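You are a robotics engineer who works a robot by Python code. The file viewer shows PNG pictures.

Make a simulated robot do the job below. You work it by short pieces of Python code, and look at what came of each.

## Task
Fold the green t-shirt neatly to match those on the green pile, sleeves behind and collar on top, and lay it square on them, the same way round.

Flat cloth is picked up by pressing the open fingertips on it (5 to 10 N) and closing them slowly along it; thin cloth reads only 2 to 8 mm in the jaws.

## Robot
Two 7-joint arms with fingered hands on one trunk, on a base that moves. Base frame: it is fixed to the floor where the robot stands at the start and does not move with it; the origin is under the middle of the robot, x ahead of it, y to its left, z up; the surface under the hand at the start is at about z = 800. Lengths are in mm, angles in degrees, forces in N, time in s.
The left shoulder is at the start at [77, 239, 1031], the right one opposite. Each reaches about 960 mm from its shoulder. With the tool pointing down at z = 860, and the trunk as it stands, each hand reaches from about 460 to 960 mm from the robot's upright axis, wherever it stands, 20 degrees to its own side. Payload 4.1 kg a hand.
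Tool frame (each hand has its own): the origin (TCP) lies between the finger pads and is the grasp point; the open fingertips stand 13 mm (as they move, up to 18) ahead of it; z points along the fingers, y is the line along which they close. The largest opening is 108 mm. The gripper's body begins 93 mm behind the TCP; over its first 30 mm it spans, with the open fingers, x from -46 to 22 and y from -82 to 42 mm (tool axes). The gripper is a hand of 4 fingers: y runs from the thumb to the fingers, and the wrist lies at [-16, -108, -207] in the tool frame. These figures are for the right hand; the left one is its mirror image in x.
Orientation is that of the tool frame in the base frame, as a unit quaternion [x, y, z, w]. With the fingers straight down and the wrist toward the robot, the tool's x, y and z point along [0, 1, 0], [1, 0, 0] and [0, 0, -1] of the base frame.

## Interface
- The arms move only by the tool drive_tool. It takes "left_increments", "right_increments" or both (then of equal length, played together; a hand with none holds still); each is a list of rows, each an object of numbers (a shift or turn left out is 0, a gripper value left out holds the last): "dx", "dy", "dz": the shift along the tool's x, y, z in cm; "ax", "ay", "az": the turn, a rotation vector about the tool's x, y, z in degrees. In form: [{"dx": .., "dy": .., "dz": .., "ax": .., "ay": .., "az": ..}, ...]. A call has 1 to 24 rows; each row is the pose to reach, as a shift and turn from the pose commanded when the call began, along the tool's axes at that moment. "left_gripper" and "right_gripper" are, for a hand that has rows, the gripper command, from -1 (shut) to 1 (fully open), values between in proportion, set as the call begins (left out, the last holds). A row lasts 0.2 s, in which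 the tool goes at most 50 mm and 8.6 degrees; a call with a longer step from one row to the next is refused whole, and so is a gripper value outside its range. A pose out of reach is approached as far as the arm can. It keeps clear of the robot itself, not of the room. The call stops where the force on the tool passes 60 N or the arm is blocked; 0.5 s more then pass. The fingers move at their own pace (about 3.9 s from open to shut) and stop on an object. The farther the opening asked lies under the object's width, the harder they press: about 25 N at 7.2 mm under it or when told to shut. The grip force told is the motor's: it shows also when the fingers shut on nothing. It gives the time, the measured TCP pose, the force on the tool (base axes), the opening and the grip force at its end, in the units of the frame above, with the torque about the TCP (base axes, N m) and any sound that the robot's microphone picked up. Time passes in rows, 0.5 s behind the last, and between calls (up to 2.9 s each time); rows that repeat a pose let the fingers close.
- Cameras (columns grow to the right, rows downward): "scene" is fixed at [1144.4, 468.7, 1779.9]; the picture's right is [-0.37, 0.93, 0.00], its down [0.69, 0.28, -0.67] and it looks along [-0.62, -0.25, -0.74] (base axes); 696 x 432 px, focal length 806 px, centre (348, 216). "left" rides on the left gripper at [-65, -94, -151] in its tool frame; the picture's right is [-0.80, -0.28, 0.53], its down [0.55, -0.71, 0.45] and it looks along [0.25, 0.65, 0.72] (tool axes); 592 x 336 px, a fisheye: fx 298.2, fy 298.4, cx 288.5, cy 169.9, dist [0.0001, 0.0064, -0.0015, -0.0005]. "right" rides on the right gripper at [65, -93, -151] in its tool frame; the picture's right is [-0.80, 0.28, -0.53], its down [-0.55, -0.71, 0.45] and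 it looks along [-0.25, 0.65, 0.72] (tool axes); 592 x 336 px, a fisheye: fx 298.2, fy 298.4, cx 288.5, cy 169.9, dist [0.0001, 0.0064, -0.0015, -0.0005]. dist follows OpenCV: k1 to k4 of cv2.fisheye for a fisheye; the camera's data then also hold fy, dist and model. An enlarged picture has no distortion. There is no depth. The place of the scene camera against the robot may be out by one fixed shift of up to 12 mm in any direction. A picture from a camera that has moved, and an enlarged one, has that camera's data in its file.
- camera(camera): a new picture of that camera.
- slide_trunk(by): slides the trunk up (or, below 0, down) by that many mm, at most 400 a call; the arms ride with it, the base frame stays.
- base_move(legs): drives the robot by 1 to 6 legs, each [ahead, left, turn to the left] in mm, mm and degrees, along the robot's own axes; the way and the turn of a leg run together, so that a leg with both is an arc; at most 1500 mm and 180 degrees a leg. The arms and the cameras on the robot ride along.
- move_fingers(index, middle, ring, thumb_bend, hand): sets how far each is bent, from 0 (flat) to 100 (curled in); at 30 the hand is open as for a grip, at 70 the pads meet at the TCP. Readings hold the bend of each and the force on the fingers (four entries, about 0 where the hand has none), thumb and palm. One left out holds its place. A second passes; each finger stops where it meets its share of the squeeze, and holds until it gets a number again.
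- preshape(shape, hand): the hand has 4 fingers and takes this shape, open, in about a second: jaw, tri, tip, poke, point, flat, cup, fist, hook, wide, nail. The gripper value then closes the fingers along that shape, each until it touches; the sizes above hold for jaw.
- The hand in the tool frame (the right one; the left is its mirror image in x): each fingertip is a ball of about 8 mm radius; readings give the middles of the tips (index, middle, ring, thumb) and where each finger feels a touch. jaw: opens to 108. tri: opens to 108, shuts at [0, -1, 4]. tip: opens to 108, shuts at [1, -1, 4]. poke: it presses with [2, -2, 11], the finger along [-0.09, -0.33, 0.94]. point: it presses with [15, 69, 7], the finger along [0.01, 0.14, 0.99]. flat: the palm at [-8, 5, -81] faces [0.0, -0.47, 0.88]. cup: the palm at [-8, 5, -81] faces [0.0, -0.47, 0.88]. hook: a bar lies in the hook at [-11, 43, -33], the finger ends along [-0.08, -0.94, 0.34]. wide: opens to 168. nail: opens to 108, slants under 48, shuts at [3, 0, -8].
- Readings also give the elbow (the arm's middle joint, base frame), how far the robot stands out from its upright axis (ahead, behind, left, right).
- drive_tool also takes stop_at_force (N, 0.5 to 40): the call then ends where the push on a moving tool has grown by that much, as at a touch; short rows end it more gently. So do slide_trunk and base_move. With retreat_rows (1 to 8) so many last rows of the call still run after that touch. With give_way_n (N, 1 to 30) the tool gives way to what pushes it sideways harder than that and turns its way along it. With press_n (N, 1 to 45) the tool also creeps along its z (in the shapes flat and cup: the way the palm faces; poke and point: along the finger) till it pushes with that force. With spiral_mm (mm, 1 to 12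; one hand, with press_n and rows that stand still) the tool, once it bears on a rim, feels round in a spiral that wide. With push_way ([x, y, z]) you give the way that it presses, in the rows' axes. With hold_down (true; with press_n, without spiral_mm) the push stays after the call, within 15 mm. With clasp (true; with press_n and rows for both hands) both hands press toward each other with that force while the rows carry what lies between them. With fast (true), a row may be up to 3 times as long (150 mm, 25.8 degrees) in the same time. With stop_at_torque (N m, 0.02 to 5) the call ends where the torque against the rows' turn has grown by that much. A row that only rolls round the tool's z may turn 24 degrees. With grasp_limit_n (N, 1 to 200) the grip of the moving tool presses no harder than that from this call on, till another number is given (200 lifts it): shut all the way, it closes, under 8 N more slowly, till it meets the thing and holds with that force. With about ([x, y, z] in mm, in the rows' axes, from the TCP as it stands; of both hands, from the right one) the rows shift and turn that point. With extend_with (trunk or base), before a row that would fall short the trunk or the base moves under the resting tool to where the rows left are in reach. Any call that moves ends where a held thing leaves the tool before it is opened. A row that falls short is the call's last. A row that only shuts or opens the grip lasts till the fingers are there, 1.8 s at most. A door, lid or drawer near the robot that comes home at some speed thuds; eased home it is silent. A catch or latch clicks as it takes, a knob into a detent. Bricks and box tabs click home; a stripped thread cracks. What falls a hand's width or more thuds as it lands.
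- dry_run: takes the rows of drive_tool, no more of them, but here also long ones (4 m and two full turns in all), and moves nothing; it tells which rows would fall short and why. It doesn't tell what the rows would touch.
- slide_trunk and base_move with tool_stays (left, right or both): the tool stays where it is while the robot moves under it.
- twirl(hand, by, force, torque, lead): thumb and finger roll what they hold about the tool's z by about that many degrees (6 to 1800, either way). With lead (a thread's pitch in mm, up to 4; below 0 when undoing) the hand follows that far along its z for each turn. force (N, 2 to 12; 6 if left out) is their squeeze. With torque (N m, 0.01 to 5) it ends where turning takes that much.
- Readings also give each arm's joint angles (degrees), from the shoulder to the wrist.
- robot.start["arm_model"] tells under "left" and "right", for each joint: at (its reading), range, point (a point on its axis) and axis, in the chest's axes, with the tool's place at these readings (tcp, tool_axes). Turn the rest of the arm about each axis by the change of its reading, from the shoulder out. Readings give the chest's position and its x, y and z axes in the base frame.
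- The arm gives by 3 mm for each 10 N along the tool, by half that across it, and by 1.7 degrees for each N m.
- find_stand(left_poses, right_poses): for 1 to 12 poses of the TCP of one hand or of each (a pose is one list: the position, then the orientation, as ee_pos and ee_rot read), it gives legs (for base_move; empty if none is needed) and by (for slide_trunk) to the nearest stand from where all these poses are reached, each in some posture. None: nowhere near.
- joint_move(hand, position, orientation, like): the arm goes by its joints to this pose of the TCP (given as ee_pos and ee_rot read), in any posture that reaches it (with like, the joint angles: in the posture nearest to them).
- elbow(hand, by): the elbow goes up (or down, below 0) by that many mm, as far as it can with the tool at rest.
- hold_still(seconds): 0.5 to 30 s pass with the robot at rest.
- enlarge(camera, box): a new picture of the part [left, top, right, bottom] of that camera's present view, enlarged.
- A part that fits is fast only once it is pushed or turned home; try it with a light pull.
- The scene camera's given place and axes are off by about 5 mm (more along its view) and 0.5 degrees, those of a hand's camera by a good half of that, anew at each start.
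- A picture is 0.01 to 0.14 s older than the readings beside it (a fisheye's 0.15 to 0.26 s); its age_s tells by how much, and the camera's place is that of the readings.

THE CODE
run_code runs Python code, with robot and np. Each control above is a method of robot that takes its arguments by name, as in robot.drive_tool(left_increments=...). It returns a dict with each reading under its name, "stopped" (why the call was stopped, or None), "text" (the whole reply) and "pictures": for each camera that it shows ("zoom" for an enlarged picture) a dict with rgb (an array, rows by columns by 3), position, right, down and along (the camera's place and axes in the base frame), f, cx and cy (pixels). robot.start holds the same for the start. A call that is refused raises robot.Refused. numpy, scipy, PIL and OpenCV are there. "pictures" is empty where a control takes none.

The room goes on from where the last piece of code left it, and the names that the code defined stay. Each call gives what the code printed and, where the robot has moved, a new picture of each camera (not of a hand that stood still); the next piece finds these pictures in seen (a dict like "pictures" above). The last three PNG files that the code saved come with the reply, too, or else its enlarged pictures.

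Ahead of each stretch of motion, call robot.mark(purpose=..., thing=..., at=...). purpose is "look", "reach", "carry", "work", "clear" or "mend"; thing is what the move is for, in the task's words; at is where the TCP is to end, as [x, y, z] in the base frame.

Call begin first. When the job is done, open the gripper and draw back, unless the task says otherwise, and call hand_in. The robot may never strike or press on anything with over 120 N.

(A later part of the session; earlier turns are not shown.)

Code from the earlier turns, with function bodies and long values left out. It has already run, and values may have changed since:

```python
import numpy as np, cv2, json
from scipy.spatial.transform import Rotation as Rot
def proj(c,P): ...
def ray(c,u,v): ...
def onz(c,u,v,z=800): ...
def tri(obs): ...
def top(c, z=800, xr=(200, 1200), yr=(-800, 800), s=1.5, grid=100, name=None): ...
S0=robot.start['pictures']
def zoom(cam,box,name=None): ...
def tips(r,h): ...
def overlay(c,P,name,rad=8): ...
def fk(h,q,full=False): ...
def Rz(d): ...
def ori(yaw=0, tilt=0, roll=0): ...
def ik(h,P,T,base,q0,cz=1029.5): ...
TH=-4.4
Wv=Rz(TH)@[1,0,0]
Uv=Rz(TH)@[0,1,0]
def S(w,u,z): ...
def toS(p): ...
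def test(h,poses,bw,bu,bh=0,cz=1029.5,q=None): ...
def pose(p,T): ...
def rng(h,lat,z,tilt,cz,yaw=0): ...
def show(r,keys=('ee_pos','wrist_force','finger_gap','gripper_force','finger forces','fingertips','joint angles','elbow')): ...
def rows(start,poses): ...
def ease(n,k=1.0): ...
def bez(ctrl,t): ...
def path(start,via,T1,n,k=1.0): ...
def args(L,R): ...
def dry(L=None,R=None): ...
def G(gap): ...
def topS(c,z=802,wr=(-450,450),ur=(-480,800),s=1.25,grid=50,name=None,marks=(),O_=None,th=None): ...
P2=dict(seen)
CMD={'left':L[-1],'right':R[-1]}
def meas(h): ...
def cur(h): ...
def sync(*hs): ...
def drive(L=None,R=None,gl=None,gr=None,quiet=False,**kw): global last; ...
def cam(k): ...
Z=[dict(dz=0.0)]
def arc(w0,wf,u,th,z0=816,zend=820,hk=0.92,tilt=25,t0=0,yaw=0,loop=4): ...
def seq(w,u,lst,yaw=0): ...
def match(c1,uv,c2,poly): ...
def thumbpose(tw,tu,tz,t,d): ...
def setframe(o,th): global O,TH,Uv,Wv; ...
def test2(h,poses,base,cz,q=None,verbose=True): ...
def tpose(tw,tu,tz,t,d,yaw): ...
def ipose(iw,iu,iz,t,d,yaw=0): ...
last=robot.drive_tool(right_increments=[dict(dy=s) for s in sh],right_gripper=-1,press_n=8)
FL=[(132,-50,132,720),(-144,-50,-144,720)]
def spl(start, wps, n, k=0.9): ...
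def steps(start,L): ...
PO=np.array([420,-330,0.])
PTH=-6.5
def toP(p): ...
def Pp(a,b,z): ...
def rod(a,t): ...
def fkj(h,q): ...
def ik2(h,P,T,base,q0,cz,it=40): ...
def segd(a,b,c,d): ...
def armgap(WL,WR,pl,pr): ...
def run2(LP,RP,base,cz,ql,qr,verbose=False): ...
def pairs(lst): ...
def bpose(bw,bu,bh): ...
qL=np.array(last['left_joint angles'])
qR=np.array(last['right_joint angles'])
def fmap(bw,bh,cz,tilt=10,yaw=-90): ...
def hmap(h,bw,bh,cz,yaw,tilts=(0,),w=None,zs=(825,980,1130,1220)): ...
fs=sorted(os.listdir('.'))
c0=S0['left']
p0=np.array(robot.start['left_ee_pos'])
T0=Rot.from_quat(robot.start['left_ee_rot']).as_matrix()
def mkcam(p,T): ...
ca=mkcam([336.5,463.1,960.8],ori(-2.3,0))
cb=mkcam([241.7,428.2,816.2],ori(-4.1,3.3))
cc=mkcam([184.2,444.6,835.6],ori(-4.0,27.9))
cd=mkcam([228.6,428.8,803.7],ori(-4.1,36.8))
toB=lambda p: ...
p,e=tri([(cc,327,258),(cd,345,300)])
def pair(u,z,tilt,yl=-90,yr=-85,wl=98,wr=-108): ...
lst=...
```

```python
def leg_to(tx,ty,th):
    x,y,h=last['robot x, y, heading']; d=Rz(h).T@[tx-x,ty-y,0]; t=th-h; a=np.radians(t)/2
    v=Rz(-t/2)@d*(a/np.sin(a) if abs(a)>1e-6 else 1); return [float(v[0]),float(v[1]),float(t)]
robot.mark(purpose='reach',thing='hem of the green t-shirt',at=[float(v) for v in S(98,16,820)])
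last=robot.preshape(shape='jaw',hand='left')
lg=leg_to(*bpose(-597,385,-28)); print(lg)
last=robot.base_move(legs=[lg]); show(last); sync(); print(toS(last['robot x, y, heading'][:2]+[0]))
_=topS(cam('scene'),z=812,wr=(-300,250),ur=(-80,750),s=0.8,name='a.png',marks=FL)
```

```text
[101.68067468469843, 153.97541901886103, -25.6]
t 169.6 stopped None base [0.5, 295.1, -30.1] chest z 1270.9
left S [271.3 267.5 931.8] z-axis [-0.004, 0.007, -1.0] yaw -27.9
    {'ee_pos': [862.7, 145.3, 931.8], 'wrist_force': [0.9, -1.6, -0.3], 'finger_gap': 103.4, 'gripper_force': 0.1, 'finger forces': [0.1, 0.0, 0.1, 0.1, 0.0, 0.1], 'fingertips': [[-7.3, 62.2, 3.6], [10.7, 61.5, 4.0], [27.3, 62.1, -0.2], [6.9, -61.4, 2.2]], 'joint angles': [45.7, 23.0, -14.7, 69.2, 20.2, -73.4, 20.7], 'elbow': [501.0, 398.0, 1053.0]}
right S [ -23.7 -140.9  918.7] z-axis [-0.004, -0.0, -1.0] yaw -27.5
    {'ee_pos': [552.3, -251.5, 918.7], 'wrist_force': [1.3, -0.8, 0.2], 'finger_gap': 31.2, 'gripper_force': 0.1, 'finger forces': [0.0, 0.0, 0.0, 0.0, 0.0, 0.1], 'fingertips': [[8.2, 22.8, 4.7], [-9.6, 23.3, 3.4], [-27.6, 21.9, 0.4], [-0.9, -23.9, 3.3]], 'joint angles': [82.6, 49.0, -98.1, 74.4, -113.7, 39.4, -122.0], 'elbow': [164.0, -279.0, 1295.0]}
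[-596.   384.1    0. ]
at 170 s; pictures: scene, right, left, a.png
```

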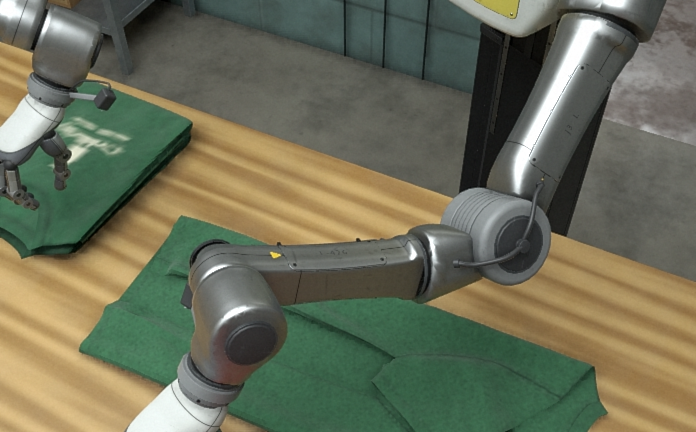

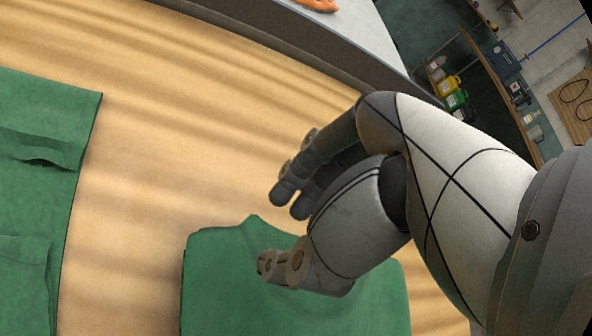

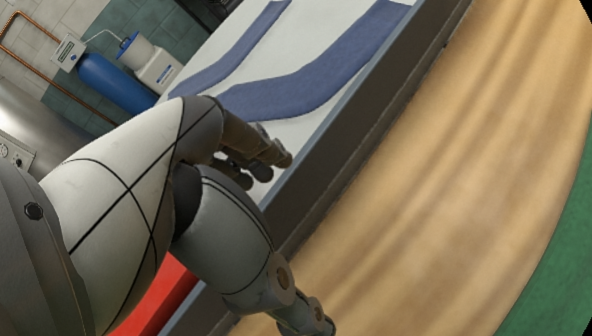

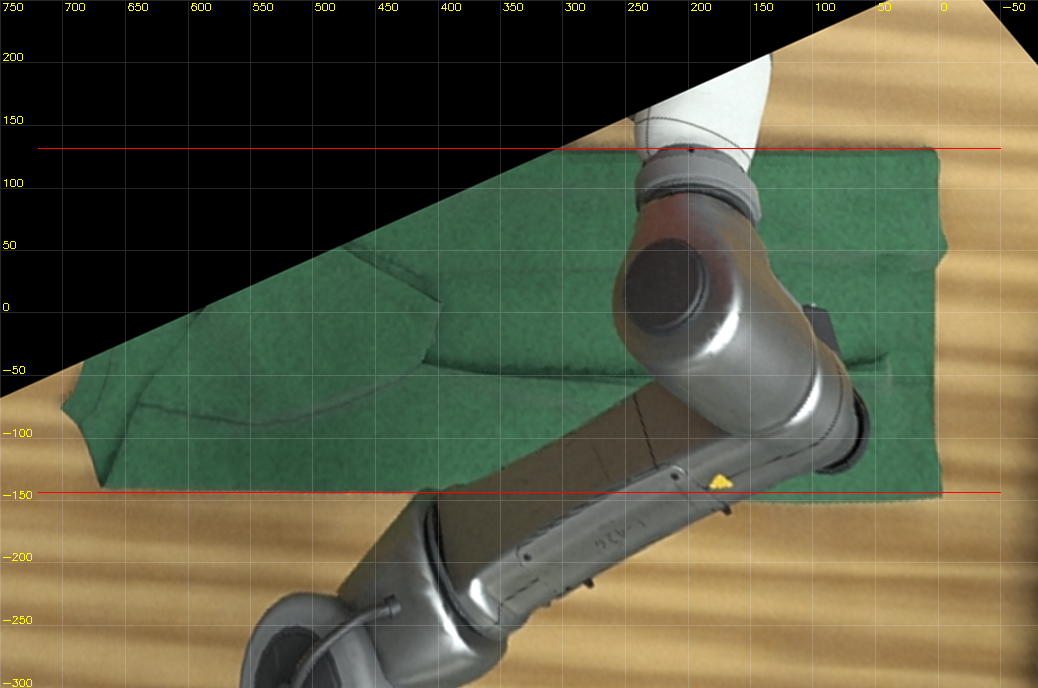

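```python
PR1=cam('right')
_=topS(PR1,z=808,wr=(-130,170),ur=(-100,120),s=0.4,grid=25,name='a.png')
_=topS(PR1,z=833,O_=PO,th=PTH,wr=(0,220),ur=(-180,180),s=0.5,grid=25,name='b.png')
PZ2=zoom('right',[160,190,300,330]); 
B=zoom('scene',[70,200,240,370],'c.png')
```

```text
at 170 s; pictures: a.png, b.png, c.png
```

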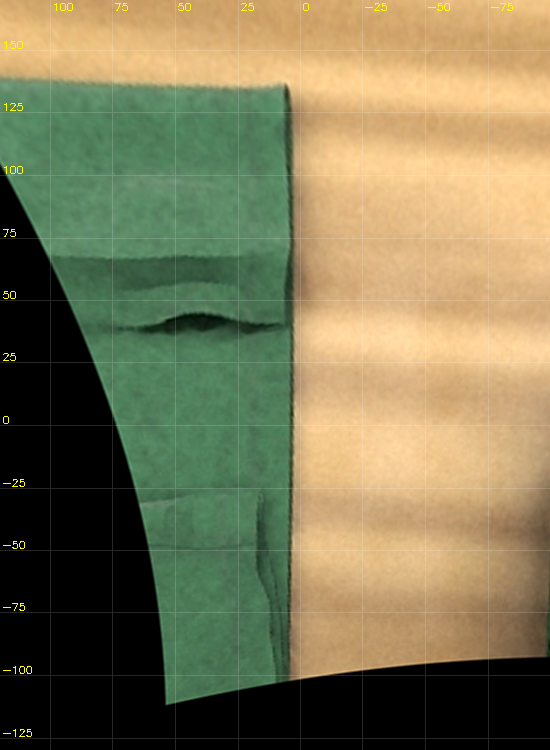

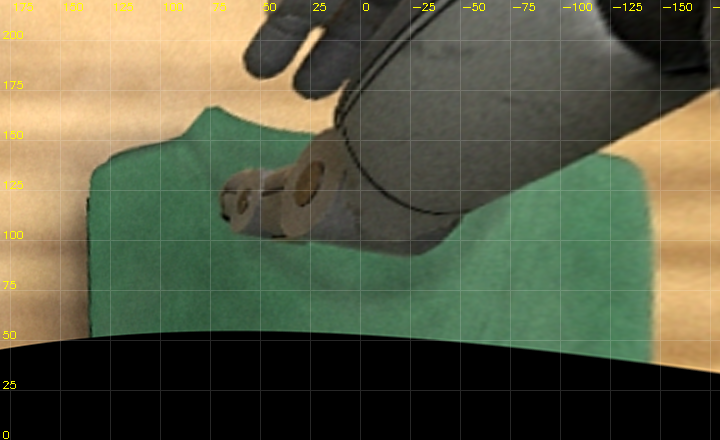

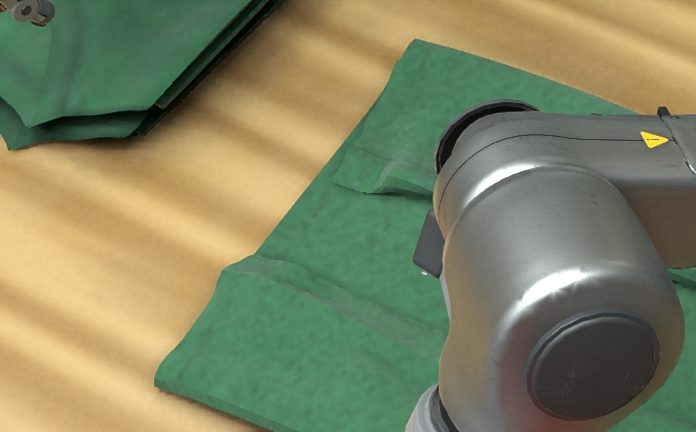

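```python
L=path(cur('left'),[S(140,60,935),S(93,22,900),S(93,22,826)],ori(TH-90,-3),17)
R=path(cur('right'),[S(-90,-10,925),S(-105,22,900),S(-105,22,826)],ori(TH-80,-3),17)
print(steps(cur('left'),L),steps(cur('right'),R)); dry(L,R)
```

```text
(np.float64(32.8), np.float64(5.9)) (np.float64(21.9), np.float64(5.1))
every row is in reach
left fingertips at the last pose, as now bent (base frame): [[665.0, -154.0, 819.0], [683.0, -154.0, 819.0], [700.0, -156.0, 823.0], [685.0, -32.0, 827.0]]
right fingertips at the last pose, as now bent (base frame): [[488.0, -107.0, 821.0], [470.0, -109.0, 821.0], [453.0, -112.0, 825.0], [473.0, -62.0, 824.0]]
at 170 s; pictures: scene
```

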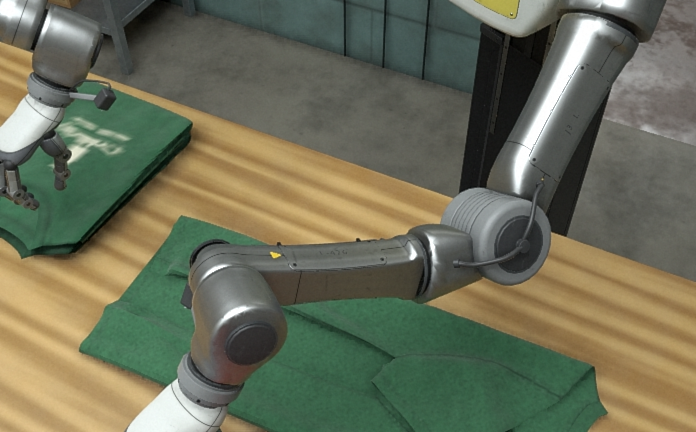

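```python
robot.mark(purpose='reach',thing='hem of the green t-shirt',at=[float(v) for v in S(93,22,816)])
drive(L,R,G(35),G(35)); print([toS(p) for p in tips(last,'left')],[toS(p) for p in tips(last,'right')])
```

```text
t 174.2 stopped None base [0.5, 295.2, -30.1] chest z 1270.9
left S [ 93.6  22.1 826.3] z-axis [0.001, 0.056, -0.998] yaw -92.1
    {'ee_pos': [675.7, -93.1, 826.3], 'wrist_force': [1.2, 0.7, -0.9], 'finger_gap': 34.2, 'gripper_force': 0.0, 'finger forces': [0.0, 0.0, 0.1, 0.0, 0.0, 0.0], 'fingertips': [[-8.2, 24.3, 5.7], [9.0, 24.0, 4.2], [27.2, 26.3, 0.3], [2.3, -26.5, 3.0]], 'joint angles': [58.0, 5.1, -29.9, 43.0, 53.2, -61.9, -35.9], 'elbow': [461.0, 256.0, 1087.0]}
right S [-105.4   21.8  826.1] z-axis [-0.008, 0.052, -0.999] yaw -82.2
    {'ee_pos': [476.9, -85.7, 826.1], 'wrist_force': [1.6, 0.6, 1.8], 'finger_gap': 35.0, 'gripper_force': 0.1, 'finger forces': [0.0, 0.0, 0.1, 0.0, 0.1, 0.0], 'fingertips': [[8.3, 25.4, 3.6], [-10.0, 25.2, 4.9], [-28.2, 25.7, 0.6], [-1.8, -24.9, 2.2]], 'joint angles': [77.1, 28.2, -95.6, 83.1, -124.4, 85.4, -48.3], 'elbow': [250.0, -196.0, 1216.0]}
[array([ 85.4,  -1.9, 819.3]), array([102.6,  -1.6, 820.8]), array([120.8,  -4.1, 824.5]), array([ 95.8,  48.7, 824.8])] [array([-92.8,  -1.5, 821.2]), array([-110.9,   -4.4,  819.9]), array([-128.7,   -8.3,  824.2]), array([-111.5,   46.1,  825.2])]
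at 174 s; pictures: scene, right, left
```

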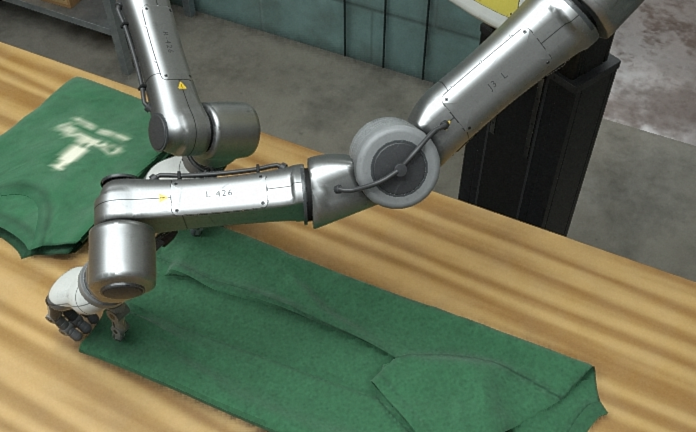

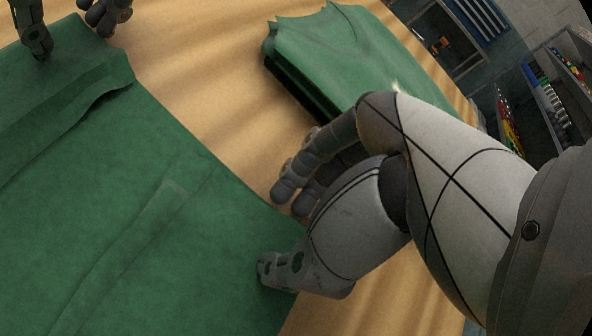

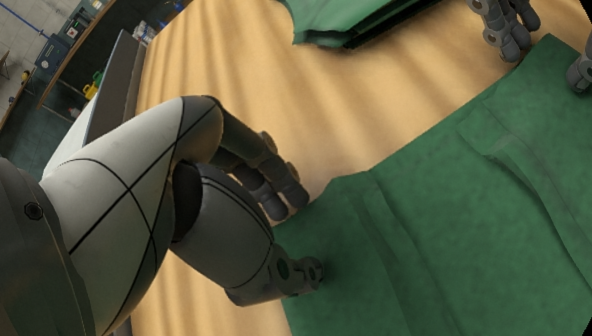

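```python
L=path(cur('left'),[S(93,19.5,815.5)],ori(TH-90,-1.5),3); R=path(cur('right'),[S(-105,20.5,815.5)],ori(TH-80,-1.5),3)
drive(L,R,quiet=True); print(last['left_wrist_force'],last['right_wrist_force'])
last=robot.drive_tool(left_increments=Z*7,right_increments=Z*7,press_n=9)
print(toS(last['left_ee_pos']),toS(last['right_ee_pos']),last['left_wrist_force'],last['right_wrist_force']); print([toS(p) for p in tips(last,'left')],[toS(p) for p in tips(last,'right')])
A=zoom('right',[0,0,170,130],'a.png'); B=zoom('left',[450,0,592,130],'b.png')
```

```text
[0.5, 1.2, 0.4] [0.6, 0.4, 4.5]
[ 93.2  19.8 813.5] [-105.6   20.7  815.4] [-0.4, 0.7, 9.4] [0.8, 0.7, 9.1]
[array([ 85.3,  -4.9, 809. ]), array([102.3,  -4.1, 808.5]), array([120.5,  -6.4, 812.3]), array([ 95.5,  46.4, 811.4])] [array([-93.1,  -2.7, 811.1]), array([-111.1,   -5.7,  809.8]), array([-129. ,   -9.4,  814.1]), array([-112.1,   46. ,  813.4])]
at 177 s; pictures: scene, right, left, a.png, b.png
```

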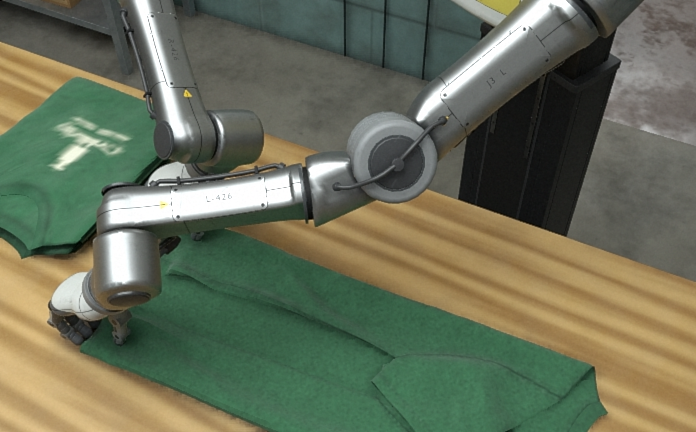

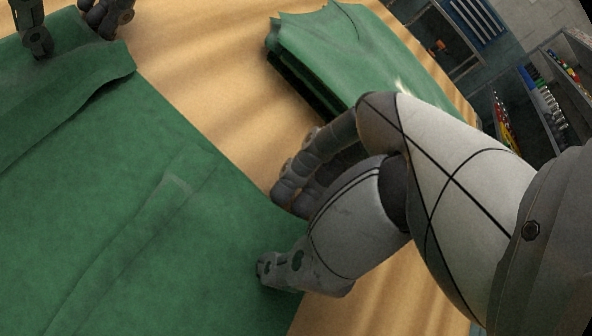

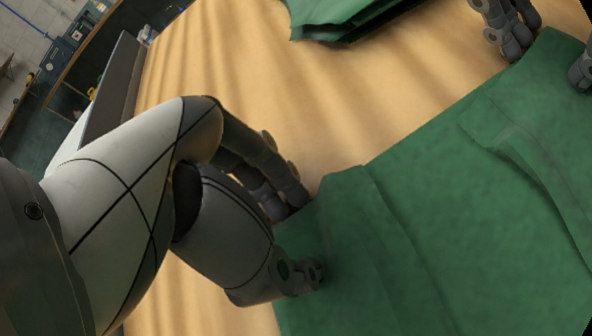

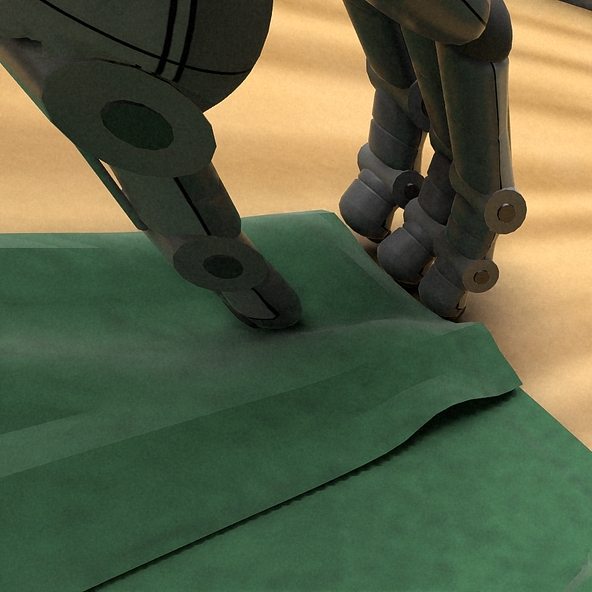

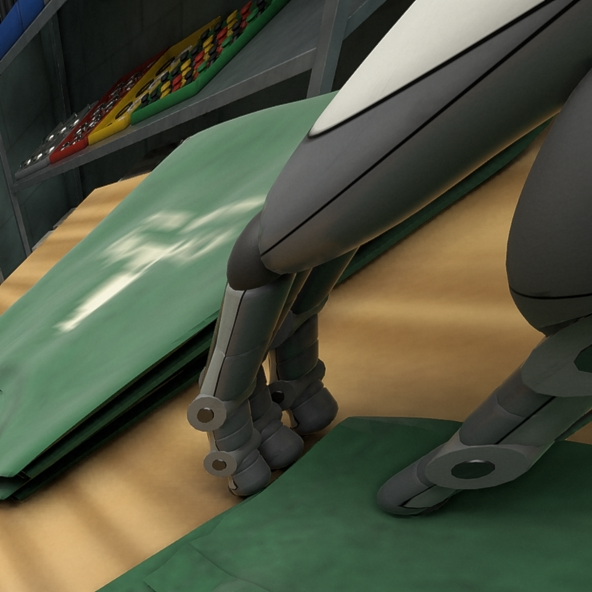

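```python
robot.mark(purpose='work',thing='pinch up the hem of the green t-shirt',at=[float(v) for v in S(93,35,814)])
sh=[-0.2,-0.45,-0.7,-0.95,-1.2,-1.4,-1.5,-1.5,-1.5,-1.5,-1.5]
rw=[dict(dy=s) for s in sh]
last=robot.drive_tool(left_increments=rw,right_increments=rw,left_gripper=-1,right_gripper=-1,press_n=9); show(last)
A=zoom('right',[0,0,170,130],'a.png'); B=zoom('left',[450,0,592,130],'b.png')
```

```text
t 179.7 stopped None base [0.5, 295.2, -30.1] chest z 1271.1
left S [ 92.7  35.  813.9] z-axis [0.005, 0.032, -0.999] yaw -92.1
    {'ee_pos': [675.3, -80.2, 813.9], 'wrist_force': [0.0, -0.8, 8.4], 'finger_gap': 0.0, 'gripper_force': 25.2, 'finger forces': [0.0, 0.0, 0.0, 0.0, 0.0, 0.0], 'fingertips': [[-9.8, 4.2, 3.7], [11.4, 5.6, 6.2], [27.0, 0.9, 0.1], [0.4, -12.7, 2.1]], 'joint angles': [55.1, 6.2, -29.3, 45.7, 53.1, -60.9, -37.0], 'elbow': [460.0, 271.0, 1072.0]}
right S [-108.2   36.7  816.3] z-axis [-0.004, 0.026, -1.0] yaw -82.1
    {'ee_pos': [474.7, -70.8, 816.3], 'wrist_force': [-0.5, 0.5, 9.7], 'finger_gap': 0.0, 'gripper_force': 25.1, 'finger forces': [0.1, 0.0, 0.1, 0.0, 0.0, 0.1], 'fingertips': [[9.1, 6.8, 5.3], [-8.2, 6.8, 5.4], [-27.1, 0.7, 1.2], [0.7, -8.2, 3.0]], 'joint angles': [76.6, 25.5, -96.5, 82.1, -125.6, 86.7, -46.4], 'elbow': [259.0, -182.0, 1206.0]}
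at 180 s; pictures: scene, right, left, a.png, b.png
```

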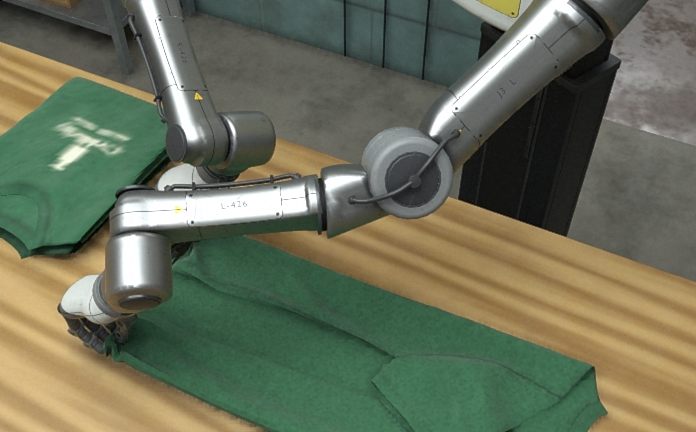

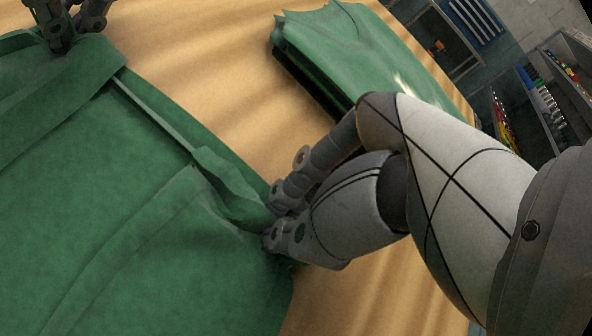

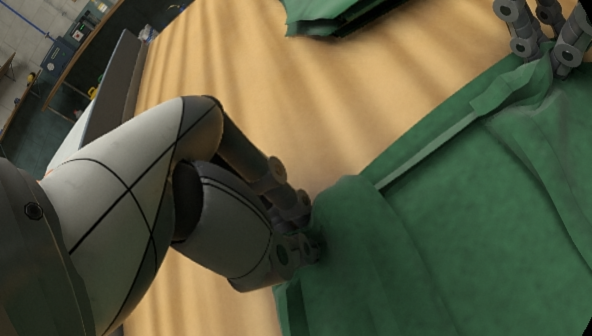

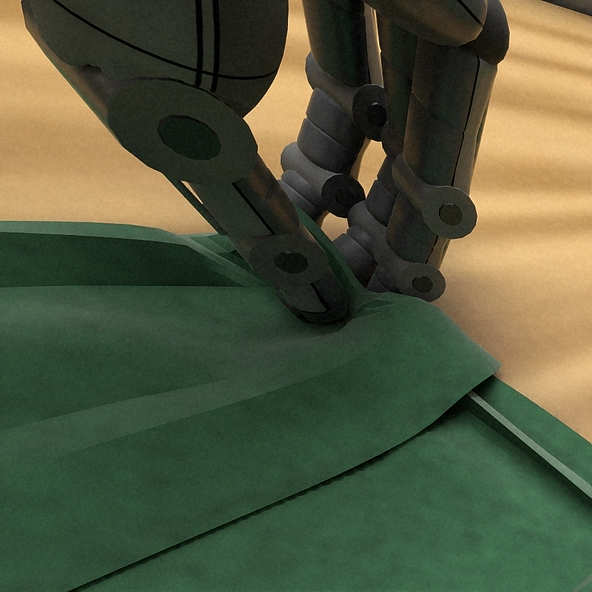

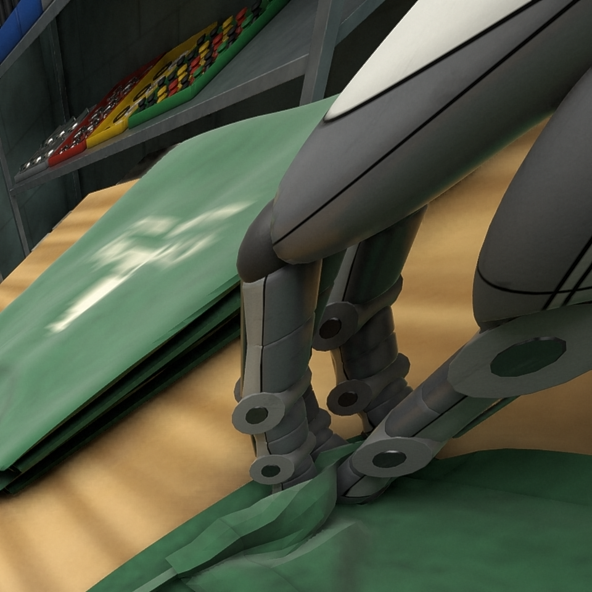

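```python
sync()
for h in CMD: CMD[h]=(CMD[h][0]-[0,0,2.5],CMD[h][1])
robot.mark(purpose='work',thing='fold the hem of the green t-shirt up to its shoulders',at=[float(v) for v in S(93,330,850)])
L=path(cur('left'),[S(94,37,860),S(95,45,910)],ori(TH-90,2),7); R=path(cur('right'),[S(-109,38,860),S(-110,45,910)],ori(TH-80,2),7)
drive(L,R)
A=zoom('right',[0,0,300,300],'a.png'); B=zoom('left',[292,0,592,300],'b.png'); C=zoom('scene',[30,170,260,380],'c.png')
```

```text
t 182.7 stopped None base [0.5, 295.2, -30.1] chest z 1270.9
left S [ 95.7  45.4 906.3] z-axis [-0.007, -0.038, -0.999] yaw -92.2
    {'ee_pos': [678.7, -69.9, 906.3], 'wrist_force': [-0.5, -1.3, -2.3], 'finger_gap': 0.0, 'gripper_force': 24.9, 'finger forces': [0.0, 0.0, 0.1, 0.1, 0.1, 0.1], 'fingertips': [[-9.7, 3.5, 5.2], [9.8, 6.1, 6.1], [27.0, 0.9, 0.1], [0.4, -12.7, 2.1]], 'joint angles': [52.5, 11.8, -25.2, 65.6, 52.8, -71.4, -28.7], 'elbow': [479.0, 310.0, 1065.0]}
right S [-110.    44.1  909.4] z-axis [0.0, -0.036, -0.999] yaw -82.4
    {'ee_pos': [473.1, -63.3, 909.4], 'wrist_force': [0.2, 0.1, -0.7], 'finger_gap': 0.0, 'gripper_force': 25.0, 'finger forces': [0.0, 0.0, 0.0, 0.0, 0.1, 0.0], 'fingertips': [[9.1, 6.8, 5.3], [-8.2, 6.8, 5.4], [-27.1, 0.7, 1.2], [0.7, -8.2, 3.0]], 'joint angles': [85.0, 28.4, -94.3, 91.1, -120.3, 95.7, -44.0], 'elbow': [265.0, -188.0, 1269.0]}
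at 183 s; pictures: scene, right, left, a.png, b.png, c.png
```

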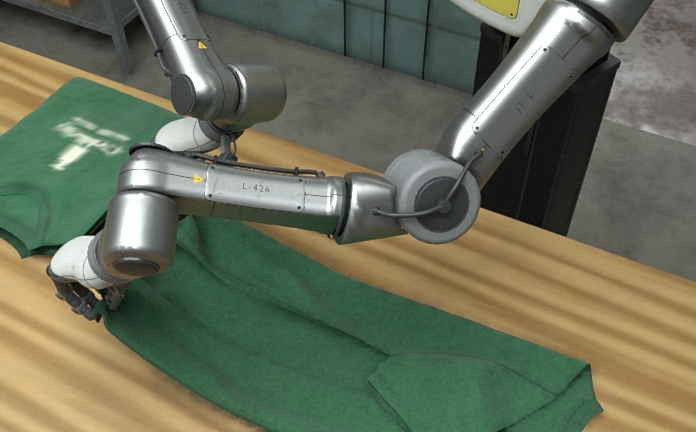

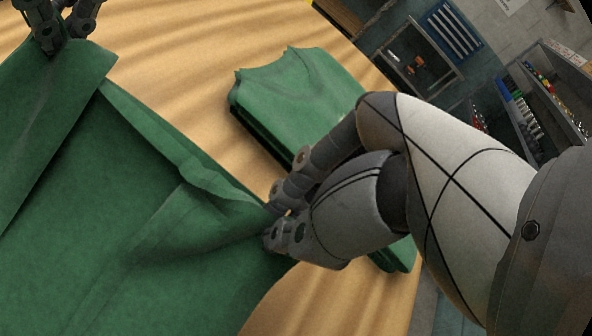

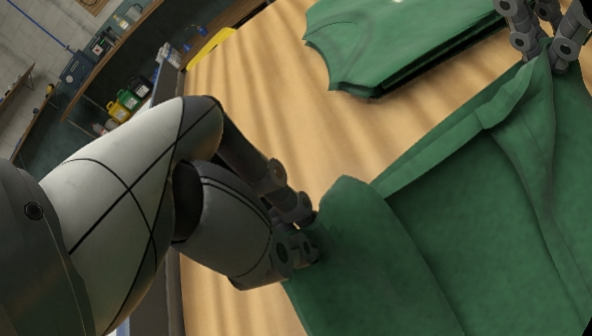

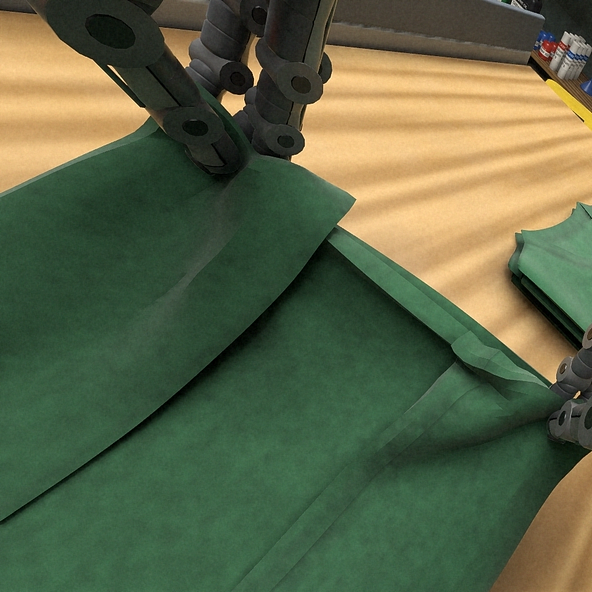

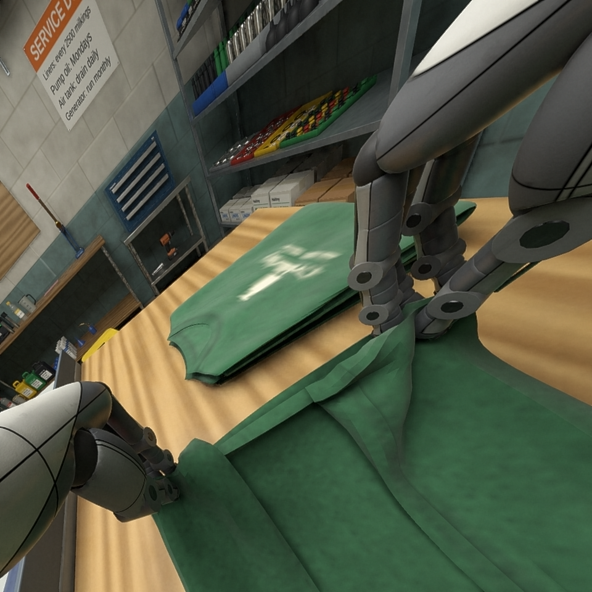

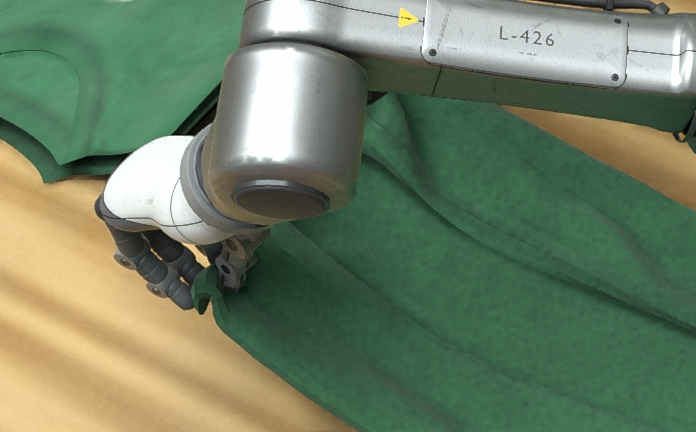

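```python
L=path(cur('left'),[S(95,20,1000),S(96,10,1115)],ori(TH-90,6),11); R=path(cur('right'),[S(-110,20,1000),S(-110,10,1115)],ori(TH-80,6),11)
dry(L,R)
drive(L,R)
_=topS(cam('scene'),z=808,wr=(-300,250),ur=(-80,750),s=0.8,name='a.png',marks=FL)
```

```text
every row is in reach
left fingertips at the last pose, as now bent (base frame): [[669.0, -107.0, 1107.0], [688.0, -111.0, 1107.0], [706.0, -106.0, 1112.0], [679.0, -91.0, 1108.0]]
right fingertips at the last pose, as now bent (base frame): [[482.0, -104.0, 1110.0], [465.0, -107.0, 1109.0], [445.0, -103.0, 1114.0], [472.0, -91.0, 1110.0]]
t 185.4 stopped None base [0.5, 295.2, -30.1] chest z 1270.9
left S [  97.3   11.  1111.8] z-axis [-0.012, -0.112, -0.994] yaw -92.4
    {'ee_pos': [679.0, -104.3, 1111.8], 'wrist_force': [0.9, 0.2, -1.5], 'finger_gap': 0.0, 'gripper_force': 24.7, 'finger forces': [0.0, 0.0, 0.1, 0.0, 0.1, 0.0], 'fingertips': [[-9.7, 3.5, 5.2], [9.8, 6.1, 6.1], [27.0, 0.9, 0.1], [0.4, -12.7, 2.1]], 'joint angles': [66.9, 14.0, -19.6, 70.4, 57.7, -83.4, -18.8], 'elbow': [514.0, 277.0, 1158.0]}
right S [-109.9    9.2 1114.4] z-axis [0.015, -0.105, -0.994] yaw -82.2
    {'ee_pos': [471.9, -98.2, 1114.4], 'wrist_force': [1.0, 1.0, -2.1], 'finger_gap': 0.0, 'gripper_force': 25.2, 'finger forces': [0.0, 0.0, 0.1, 0.0, 0.0, 0.0], 'fingertips': [[9.1, 6.8, 5.3], [-8.2, 6.8, 5.4], [-27.1, 0.7, 1.2], [0.7, -8.2, 3.0]], 'joint angles': [106.4, 40.1, -94.3, 97.8, -104.6, 100.1, -52.3], 'elbow': [224.0, -199.0, 1430.0]}
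at 186 s; pictures: scene, right, left, a.png
```

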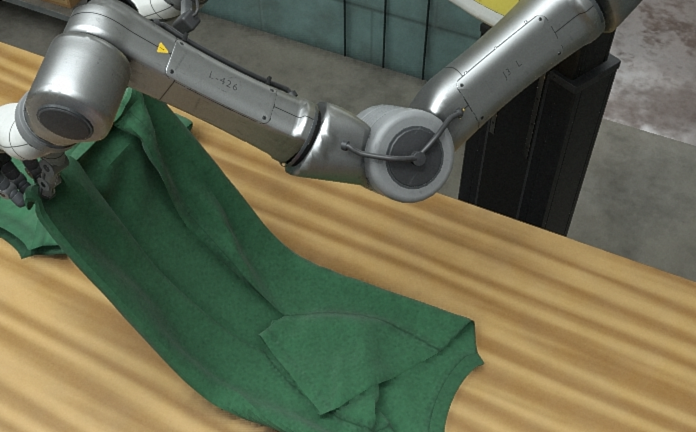

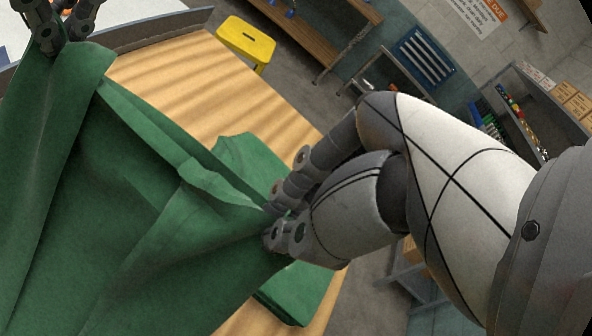

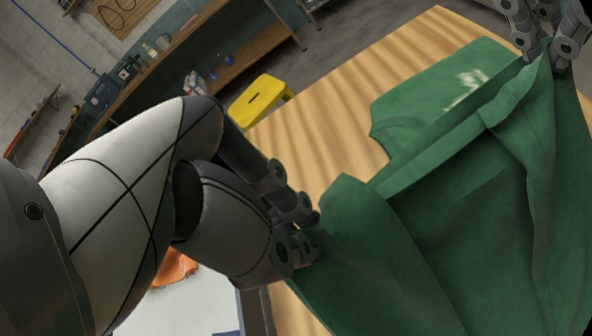

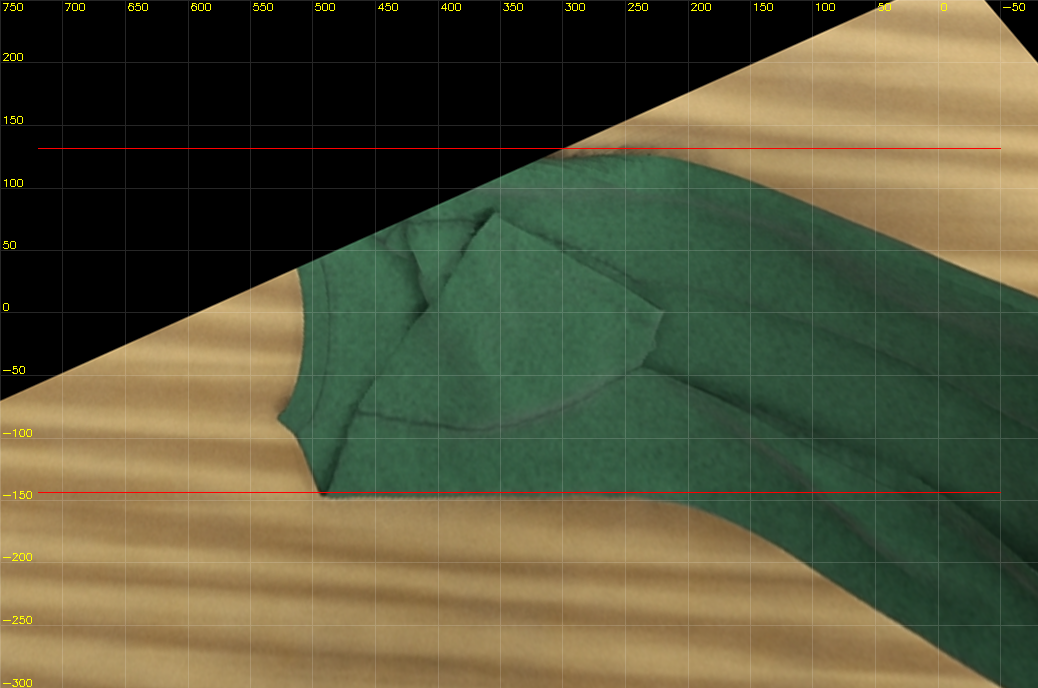

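```python
bx,by,bh=last['robot x, y, heading']; tb=np.array([bx,by,0])+205*Uv-5*Wv
lg=leg_to(tb[0],tb[1],bh); print(lg)
last=robot.base_move(legs=[lg]); show(last); sync()
_=topS(cam('scene'),z=808,wr=(-300,250),ur=(-80,750),s=0.8,name='a.png',marks=FL)
```

```text
[-100.34444007386101, 178.83230509687925, 0.0]
t 188.0 stopped None base [5.6, 501.4, -30.4] chest z 1270.9
left S [  92.3  216.4 1111.8] z-axis [-0.012, -0.112, -0.994] yaw -92.4
    {'ee_pos': [681.9, 101.1, 1111.8], 'wrist_force': [0.2, -1.5, -2.2], 'finger_gap': 0.0, 'gripper_force': 24.7, 'finger forces': [0.0, 0.0, 0.1, 0.1, 0.1, 0.0], 'fingertips': [[-9.7, 3.5, 5.2], [9.8, 6.1, 6.1], [27.0, 0.9, 0.1], [0.4, -12.7, 2.1]], 'joint angles': [66.9, 14.0, -19.5, 70.5, 57.7, -83.4, -18.8], 'elbow': [517.0, 482.0, 1157.0]}
right S [-115.   213.8 1114.2] z-axis [0.015, -0.105, -0.994] yaw -82.2
    {'ee_pos': [474.7, 106.5, 1114.2], 'wrist_force': [0.3, 0.3, 0.1], 'finger_gap': 0.0, 'gripper_force': 24.8, 'finger forces': [0.0, 0.0, 0.0, 0.1, 0.1, 0.0], 'fingertips': [[9.1, 6.8, 5.3], [-8.2, 6.8, 5.4], [-27.1, 0.7, 1.2], [0.7, -8.2, 3.0]], 'joint angles': [106.4, 40.1, -94.3, 97.7, -104.6, 100.1, -52.3], 'elbow': [227.0, 6.0, 1430.0]}
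at 189 s; pictures: scene, right, left, a.png
```

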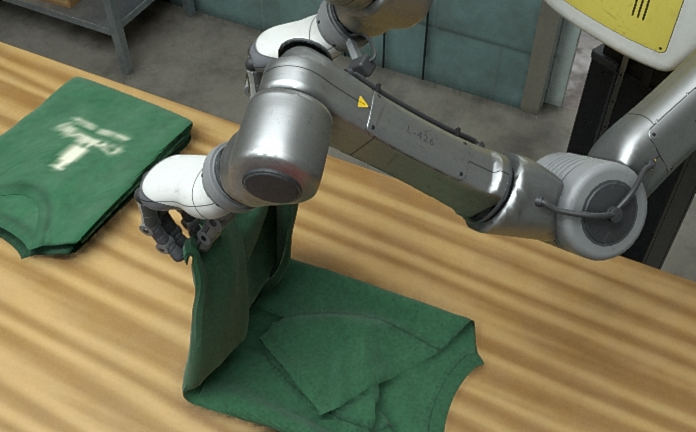

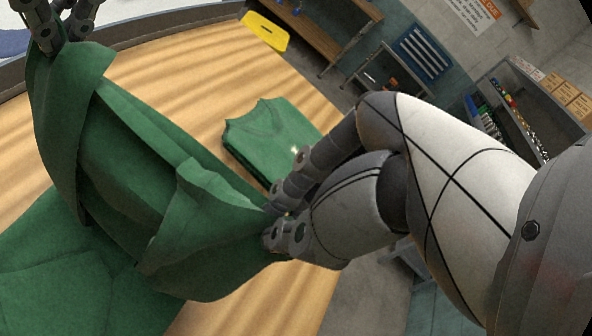

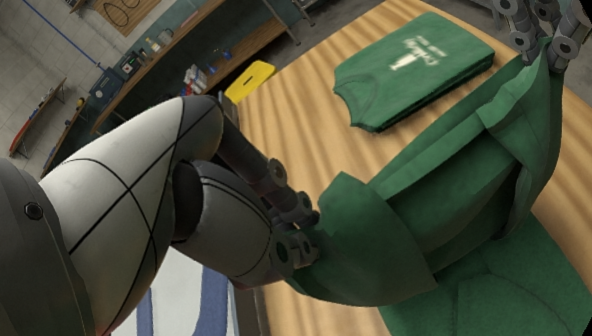

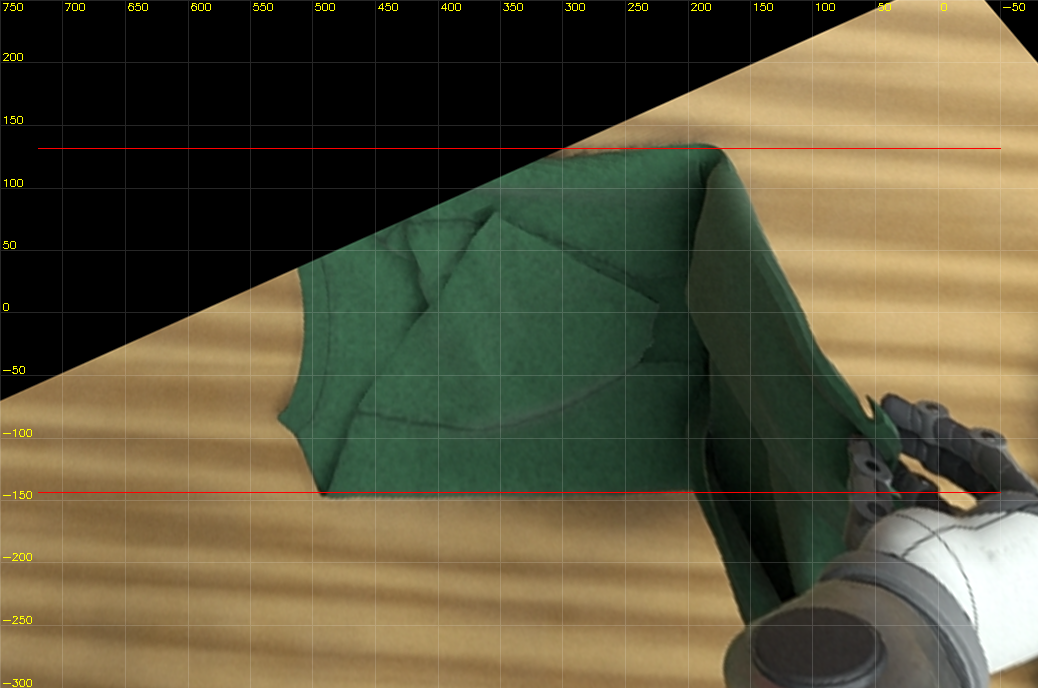

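```python
L=spl(cur('left'),[(91,290,1040,-90,9),(90,365,960,-90,12),(90,435,882,-90,15)],15)
R=spl(cur('right'),[(-116,290,1040,-80,9),(-116,365,960,-80,12),(-116,435,882,-79,15)],15)
dry(L+[(S(90,472,840),ori(TH-90,18))],R+[(S(-116,472,840),ori(TH-78,18))])
drive(L,R)
_=topS(cam('scene'),z=815,wr=(-300,250),ur=(50,650),s=0.7,name='a.png',marks=FL)
```

```text
every row is in reach
left fingertips at the last pose, as now bent (base frame): [[680.0, 353.0, 836.0], [698.0, 349.0, 836.0], [717.0, 355.0, 840.0], [690.0, 368.0, 833.0]]
right fingertips at the last pose, as now bent (base frame): [[494.0, 358.0, 837.0], [477.0, 355.0, 837.0], [457.0, 358.0, 839.0], [484.0, 371.0, 834.0]]
t 193.2 stopped None base [5.6, 501.2, -30.5] chest z 1270.6
left S [ 90.1 435.4 881.9] z-axis [-0.009, -0.258, -0.966] yaw -92.1
    {'ee_pos': [688.1, 320.0, 881.9], 'wrist_force': [0.2, -1.2, 0.5], 'finger_gap': 0.0, 'gripper_force': 24.5, 'finger forces': [0.1, 0.0, 0.1, 0.1, 0.0, 0.0], 'fingertips': [[-9.3, 3.9, 4.9], [8.9, 6.4, 6.3], [27.0, 0.9, 0.1], [0.4, -11.8, 2.7]], 'joint angles': [27.9, 25.5, -10.5, 92.8, 65.1, -72.8, -39.4], 'elbow': [443.0, 686.0, 981.0]}
right S [-115.6  435.1  882. ] z-axis [0.043, -0.255, -0.966] yaw -81.2
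    {'ee_pos': [482.6, 327.6, 882.0], 'wrist_force': [2.6, 0.4, -0.2], 'finger_gap': 0.0, 'gripper_force': 25.2, 'finger forces': [0.1, 0.0, 0.0, 0.1, 0.0, 0.1], 'fingertips': [[9.1, 8.0, 5.3], [-9.1, 5.8, 6.0], [-27.1, 0.7, 1.2], [1.5, -6.6, 4.3]], 'joint angles': [90.3, -4.4, -101.5, 73.8, -115.5, 106.8, -30.3], 'elbow': [345.0, 219.0, 1237.0]}
at 194 s; pictures: scene, right, left, a.png
```

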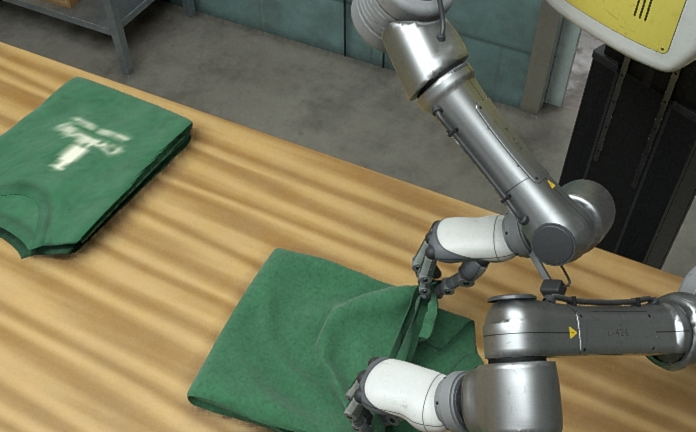

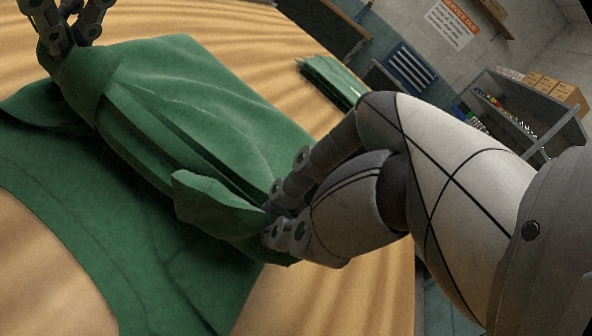

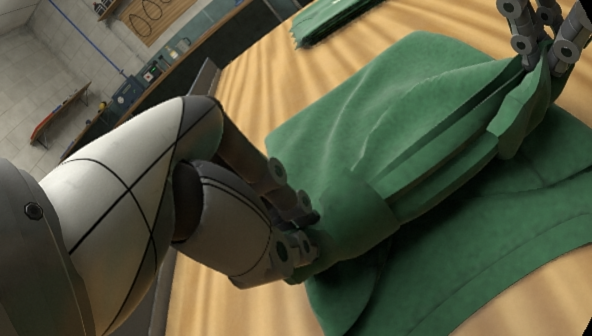

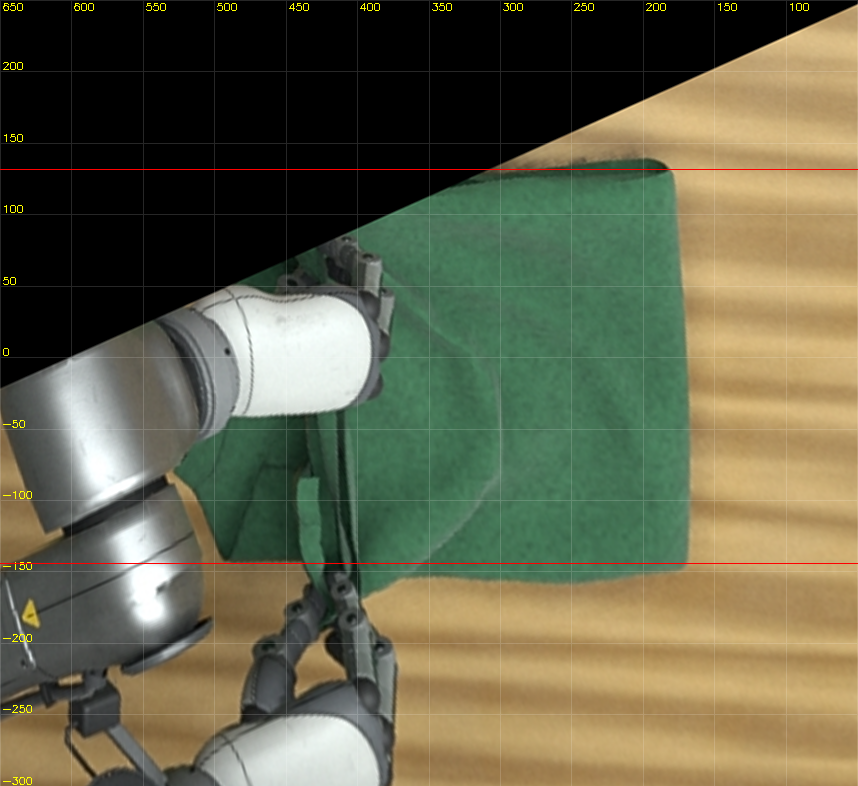

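```python
L=spl(cur('left'),[(91,459,857,-90,17),(91,473,838,-90,20)],7)
R=spl(cur('right'),[(-115,459,857,-79,17),(-115,473,838,-78,20)],7)
drive(L,R)
_=topS(cam('scene'),z=820,wr=(-300,250),ur=(50,650),s=0.7,name='a.png',marks=FL)
A=zoom('right',[0,0,330,330],'b.png'); B=zoom('left',[262,0,592,330],'c.png')
```

```text
t 200.4 stopped None base [5.6, 501.2, -30.5] chest z 1270.4
left S [ 91.4 473.5 837.5] z-axis [-0.013, -0.342, -0.939] yaw -92.3
    {'ee_pos': [690.9, 358.1, 837.5], 'wrist_force': [0.7, -0.9, 0.1], 'finger_gap': 0.0, 'gripper_force': 24.8, 'finger forces': [0.0, 0.0, 0.0, 0.1, 0.0, 0.1], 'fingertips': [[-9.3, 3.9, 4.9], [8.9, 6.4, 6.3], [27.0, 0.9, 0.1], [0.4, -11.8, 2.7]], 'joint angles': [22.5, 26.1, -6.5, 89.3, 72.2, -69.1, -50.8], 'elbow': [420.0, 713.0, 966.0]}
right S [-115.   473.   838.2] z-axis [0.058, -0.331, -0.942] yaw -80.3
    {'ee_pos': [484.6, 365.5, 838.2], 'wrist_force': [2.5, 1.2, 0.9], 'finger_gap': 0.0, 'gripper_force': 25.2, 'finger forces': [0.0, 0.0, 0.1, 0.0, 0.0, 0.0], 'fingertips': [[9.4, 8.5, 4.6], [-8.9, 4.2, 5.3], [-27.3, 0.2, 0.2], [1.5, -6.6, 4.3]], 'joint angles': [78.1, -12.6, -95.5, 63.1, -133.8, 115.4, -37.1], 'elbow': [327.0, 259.0, 1158.0]}
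at 203 s; pictures: scene, right, left, a.png, b.png, c.png
```

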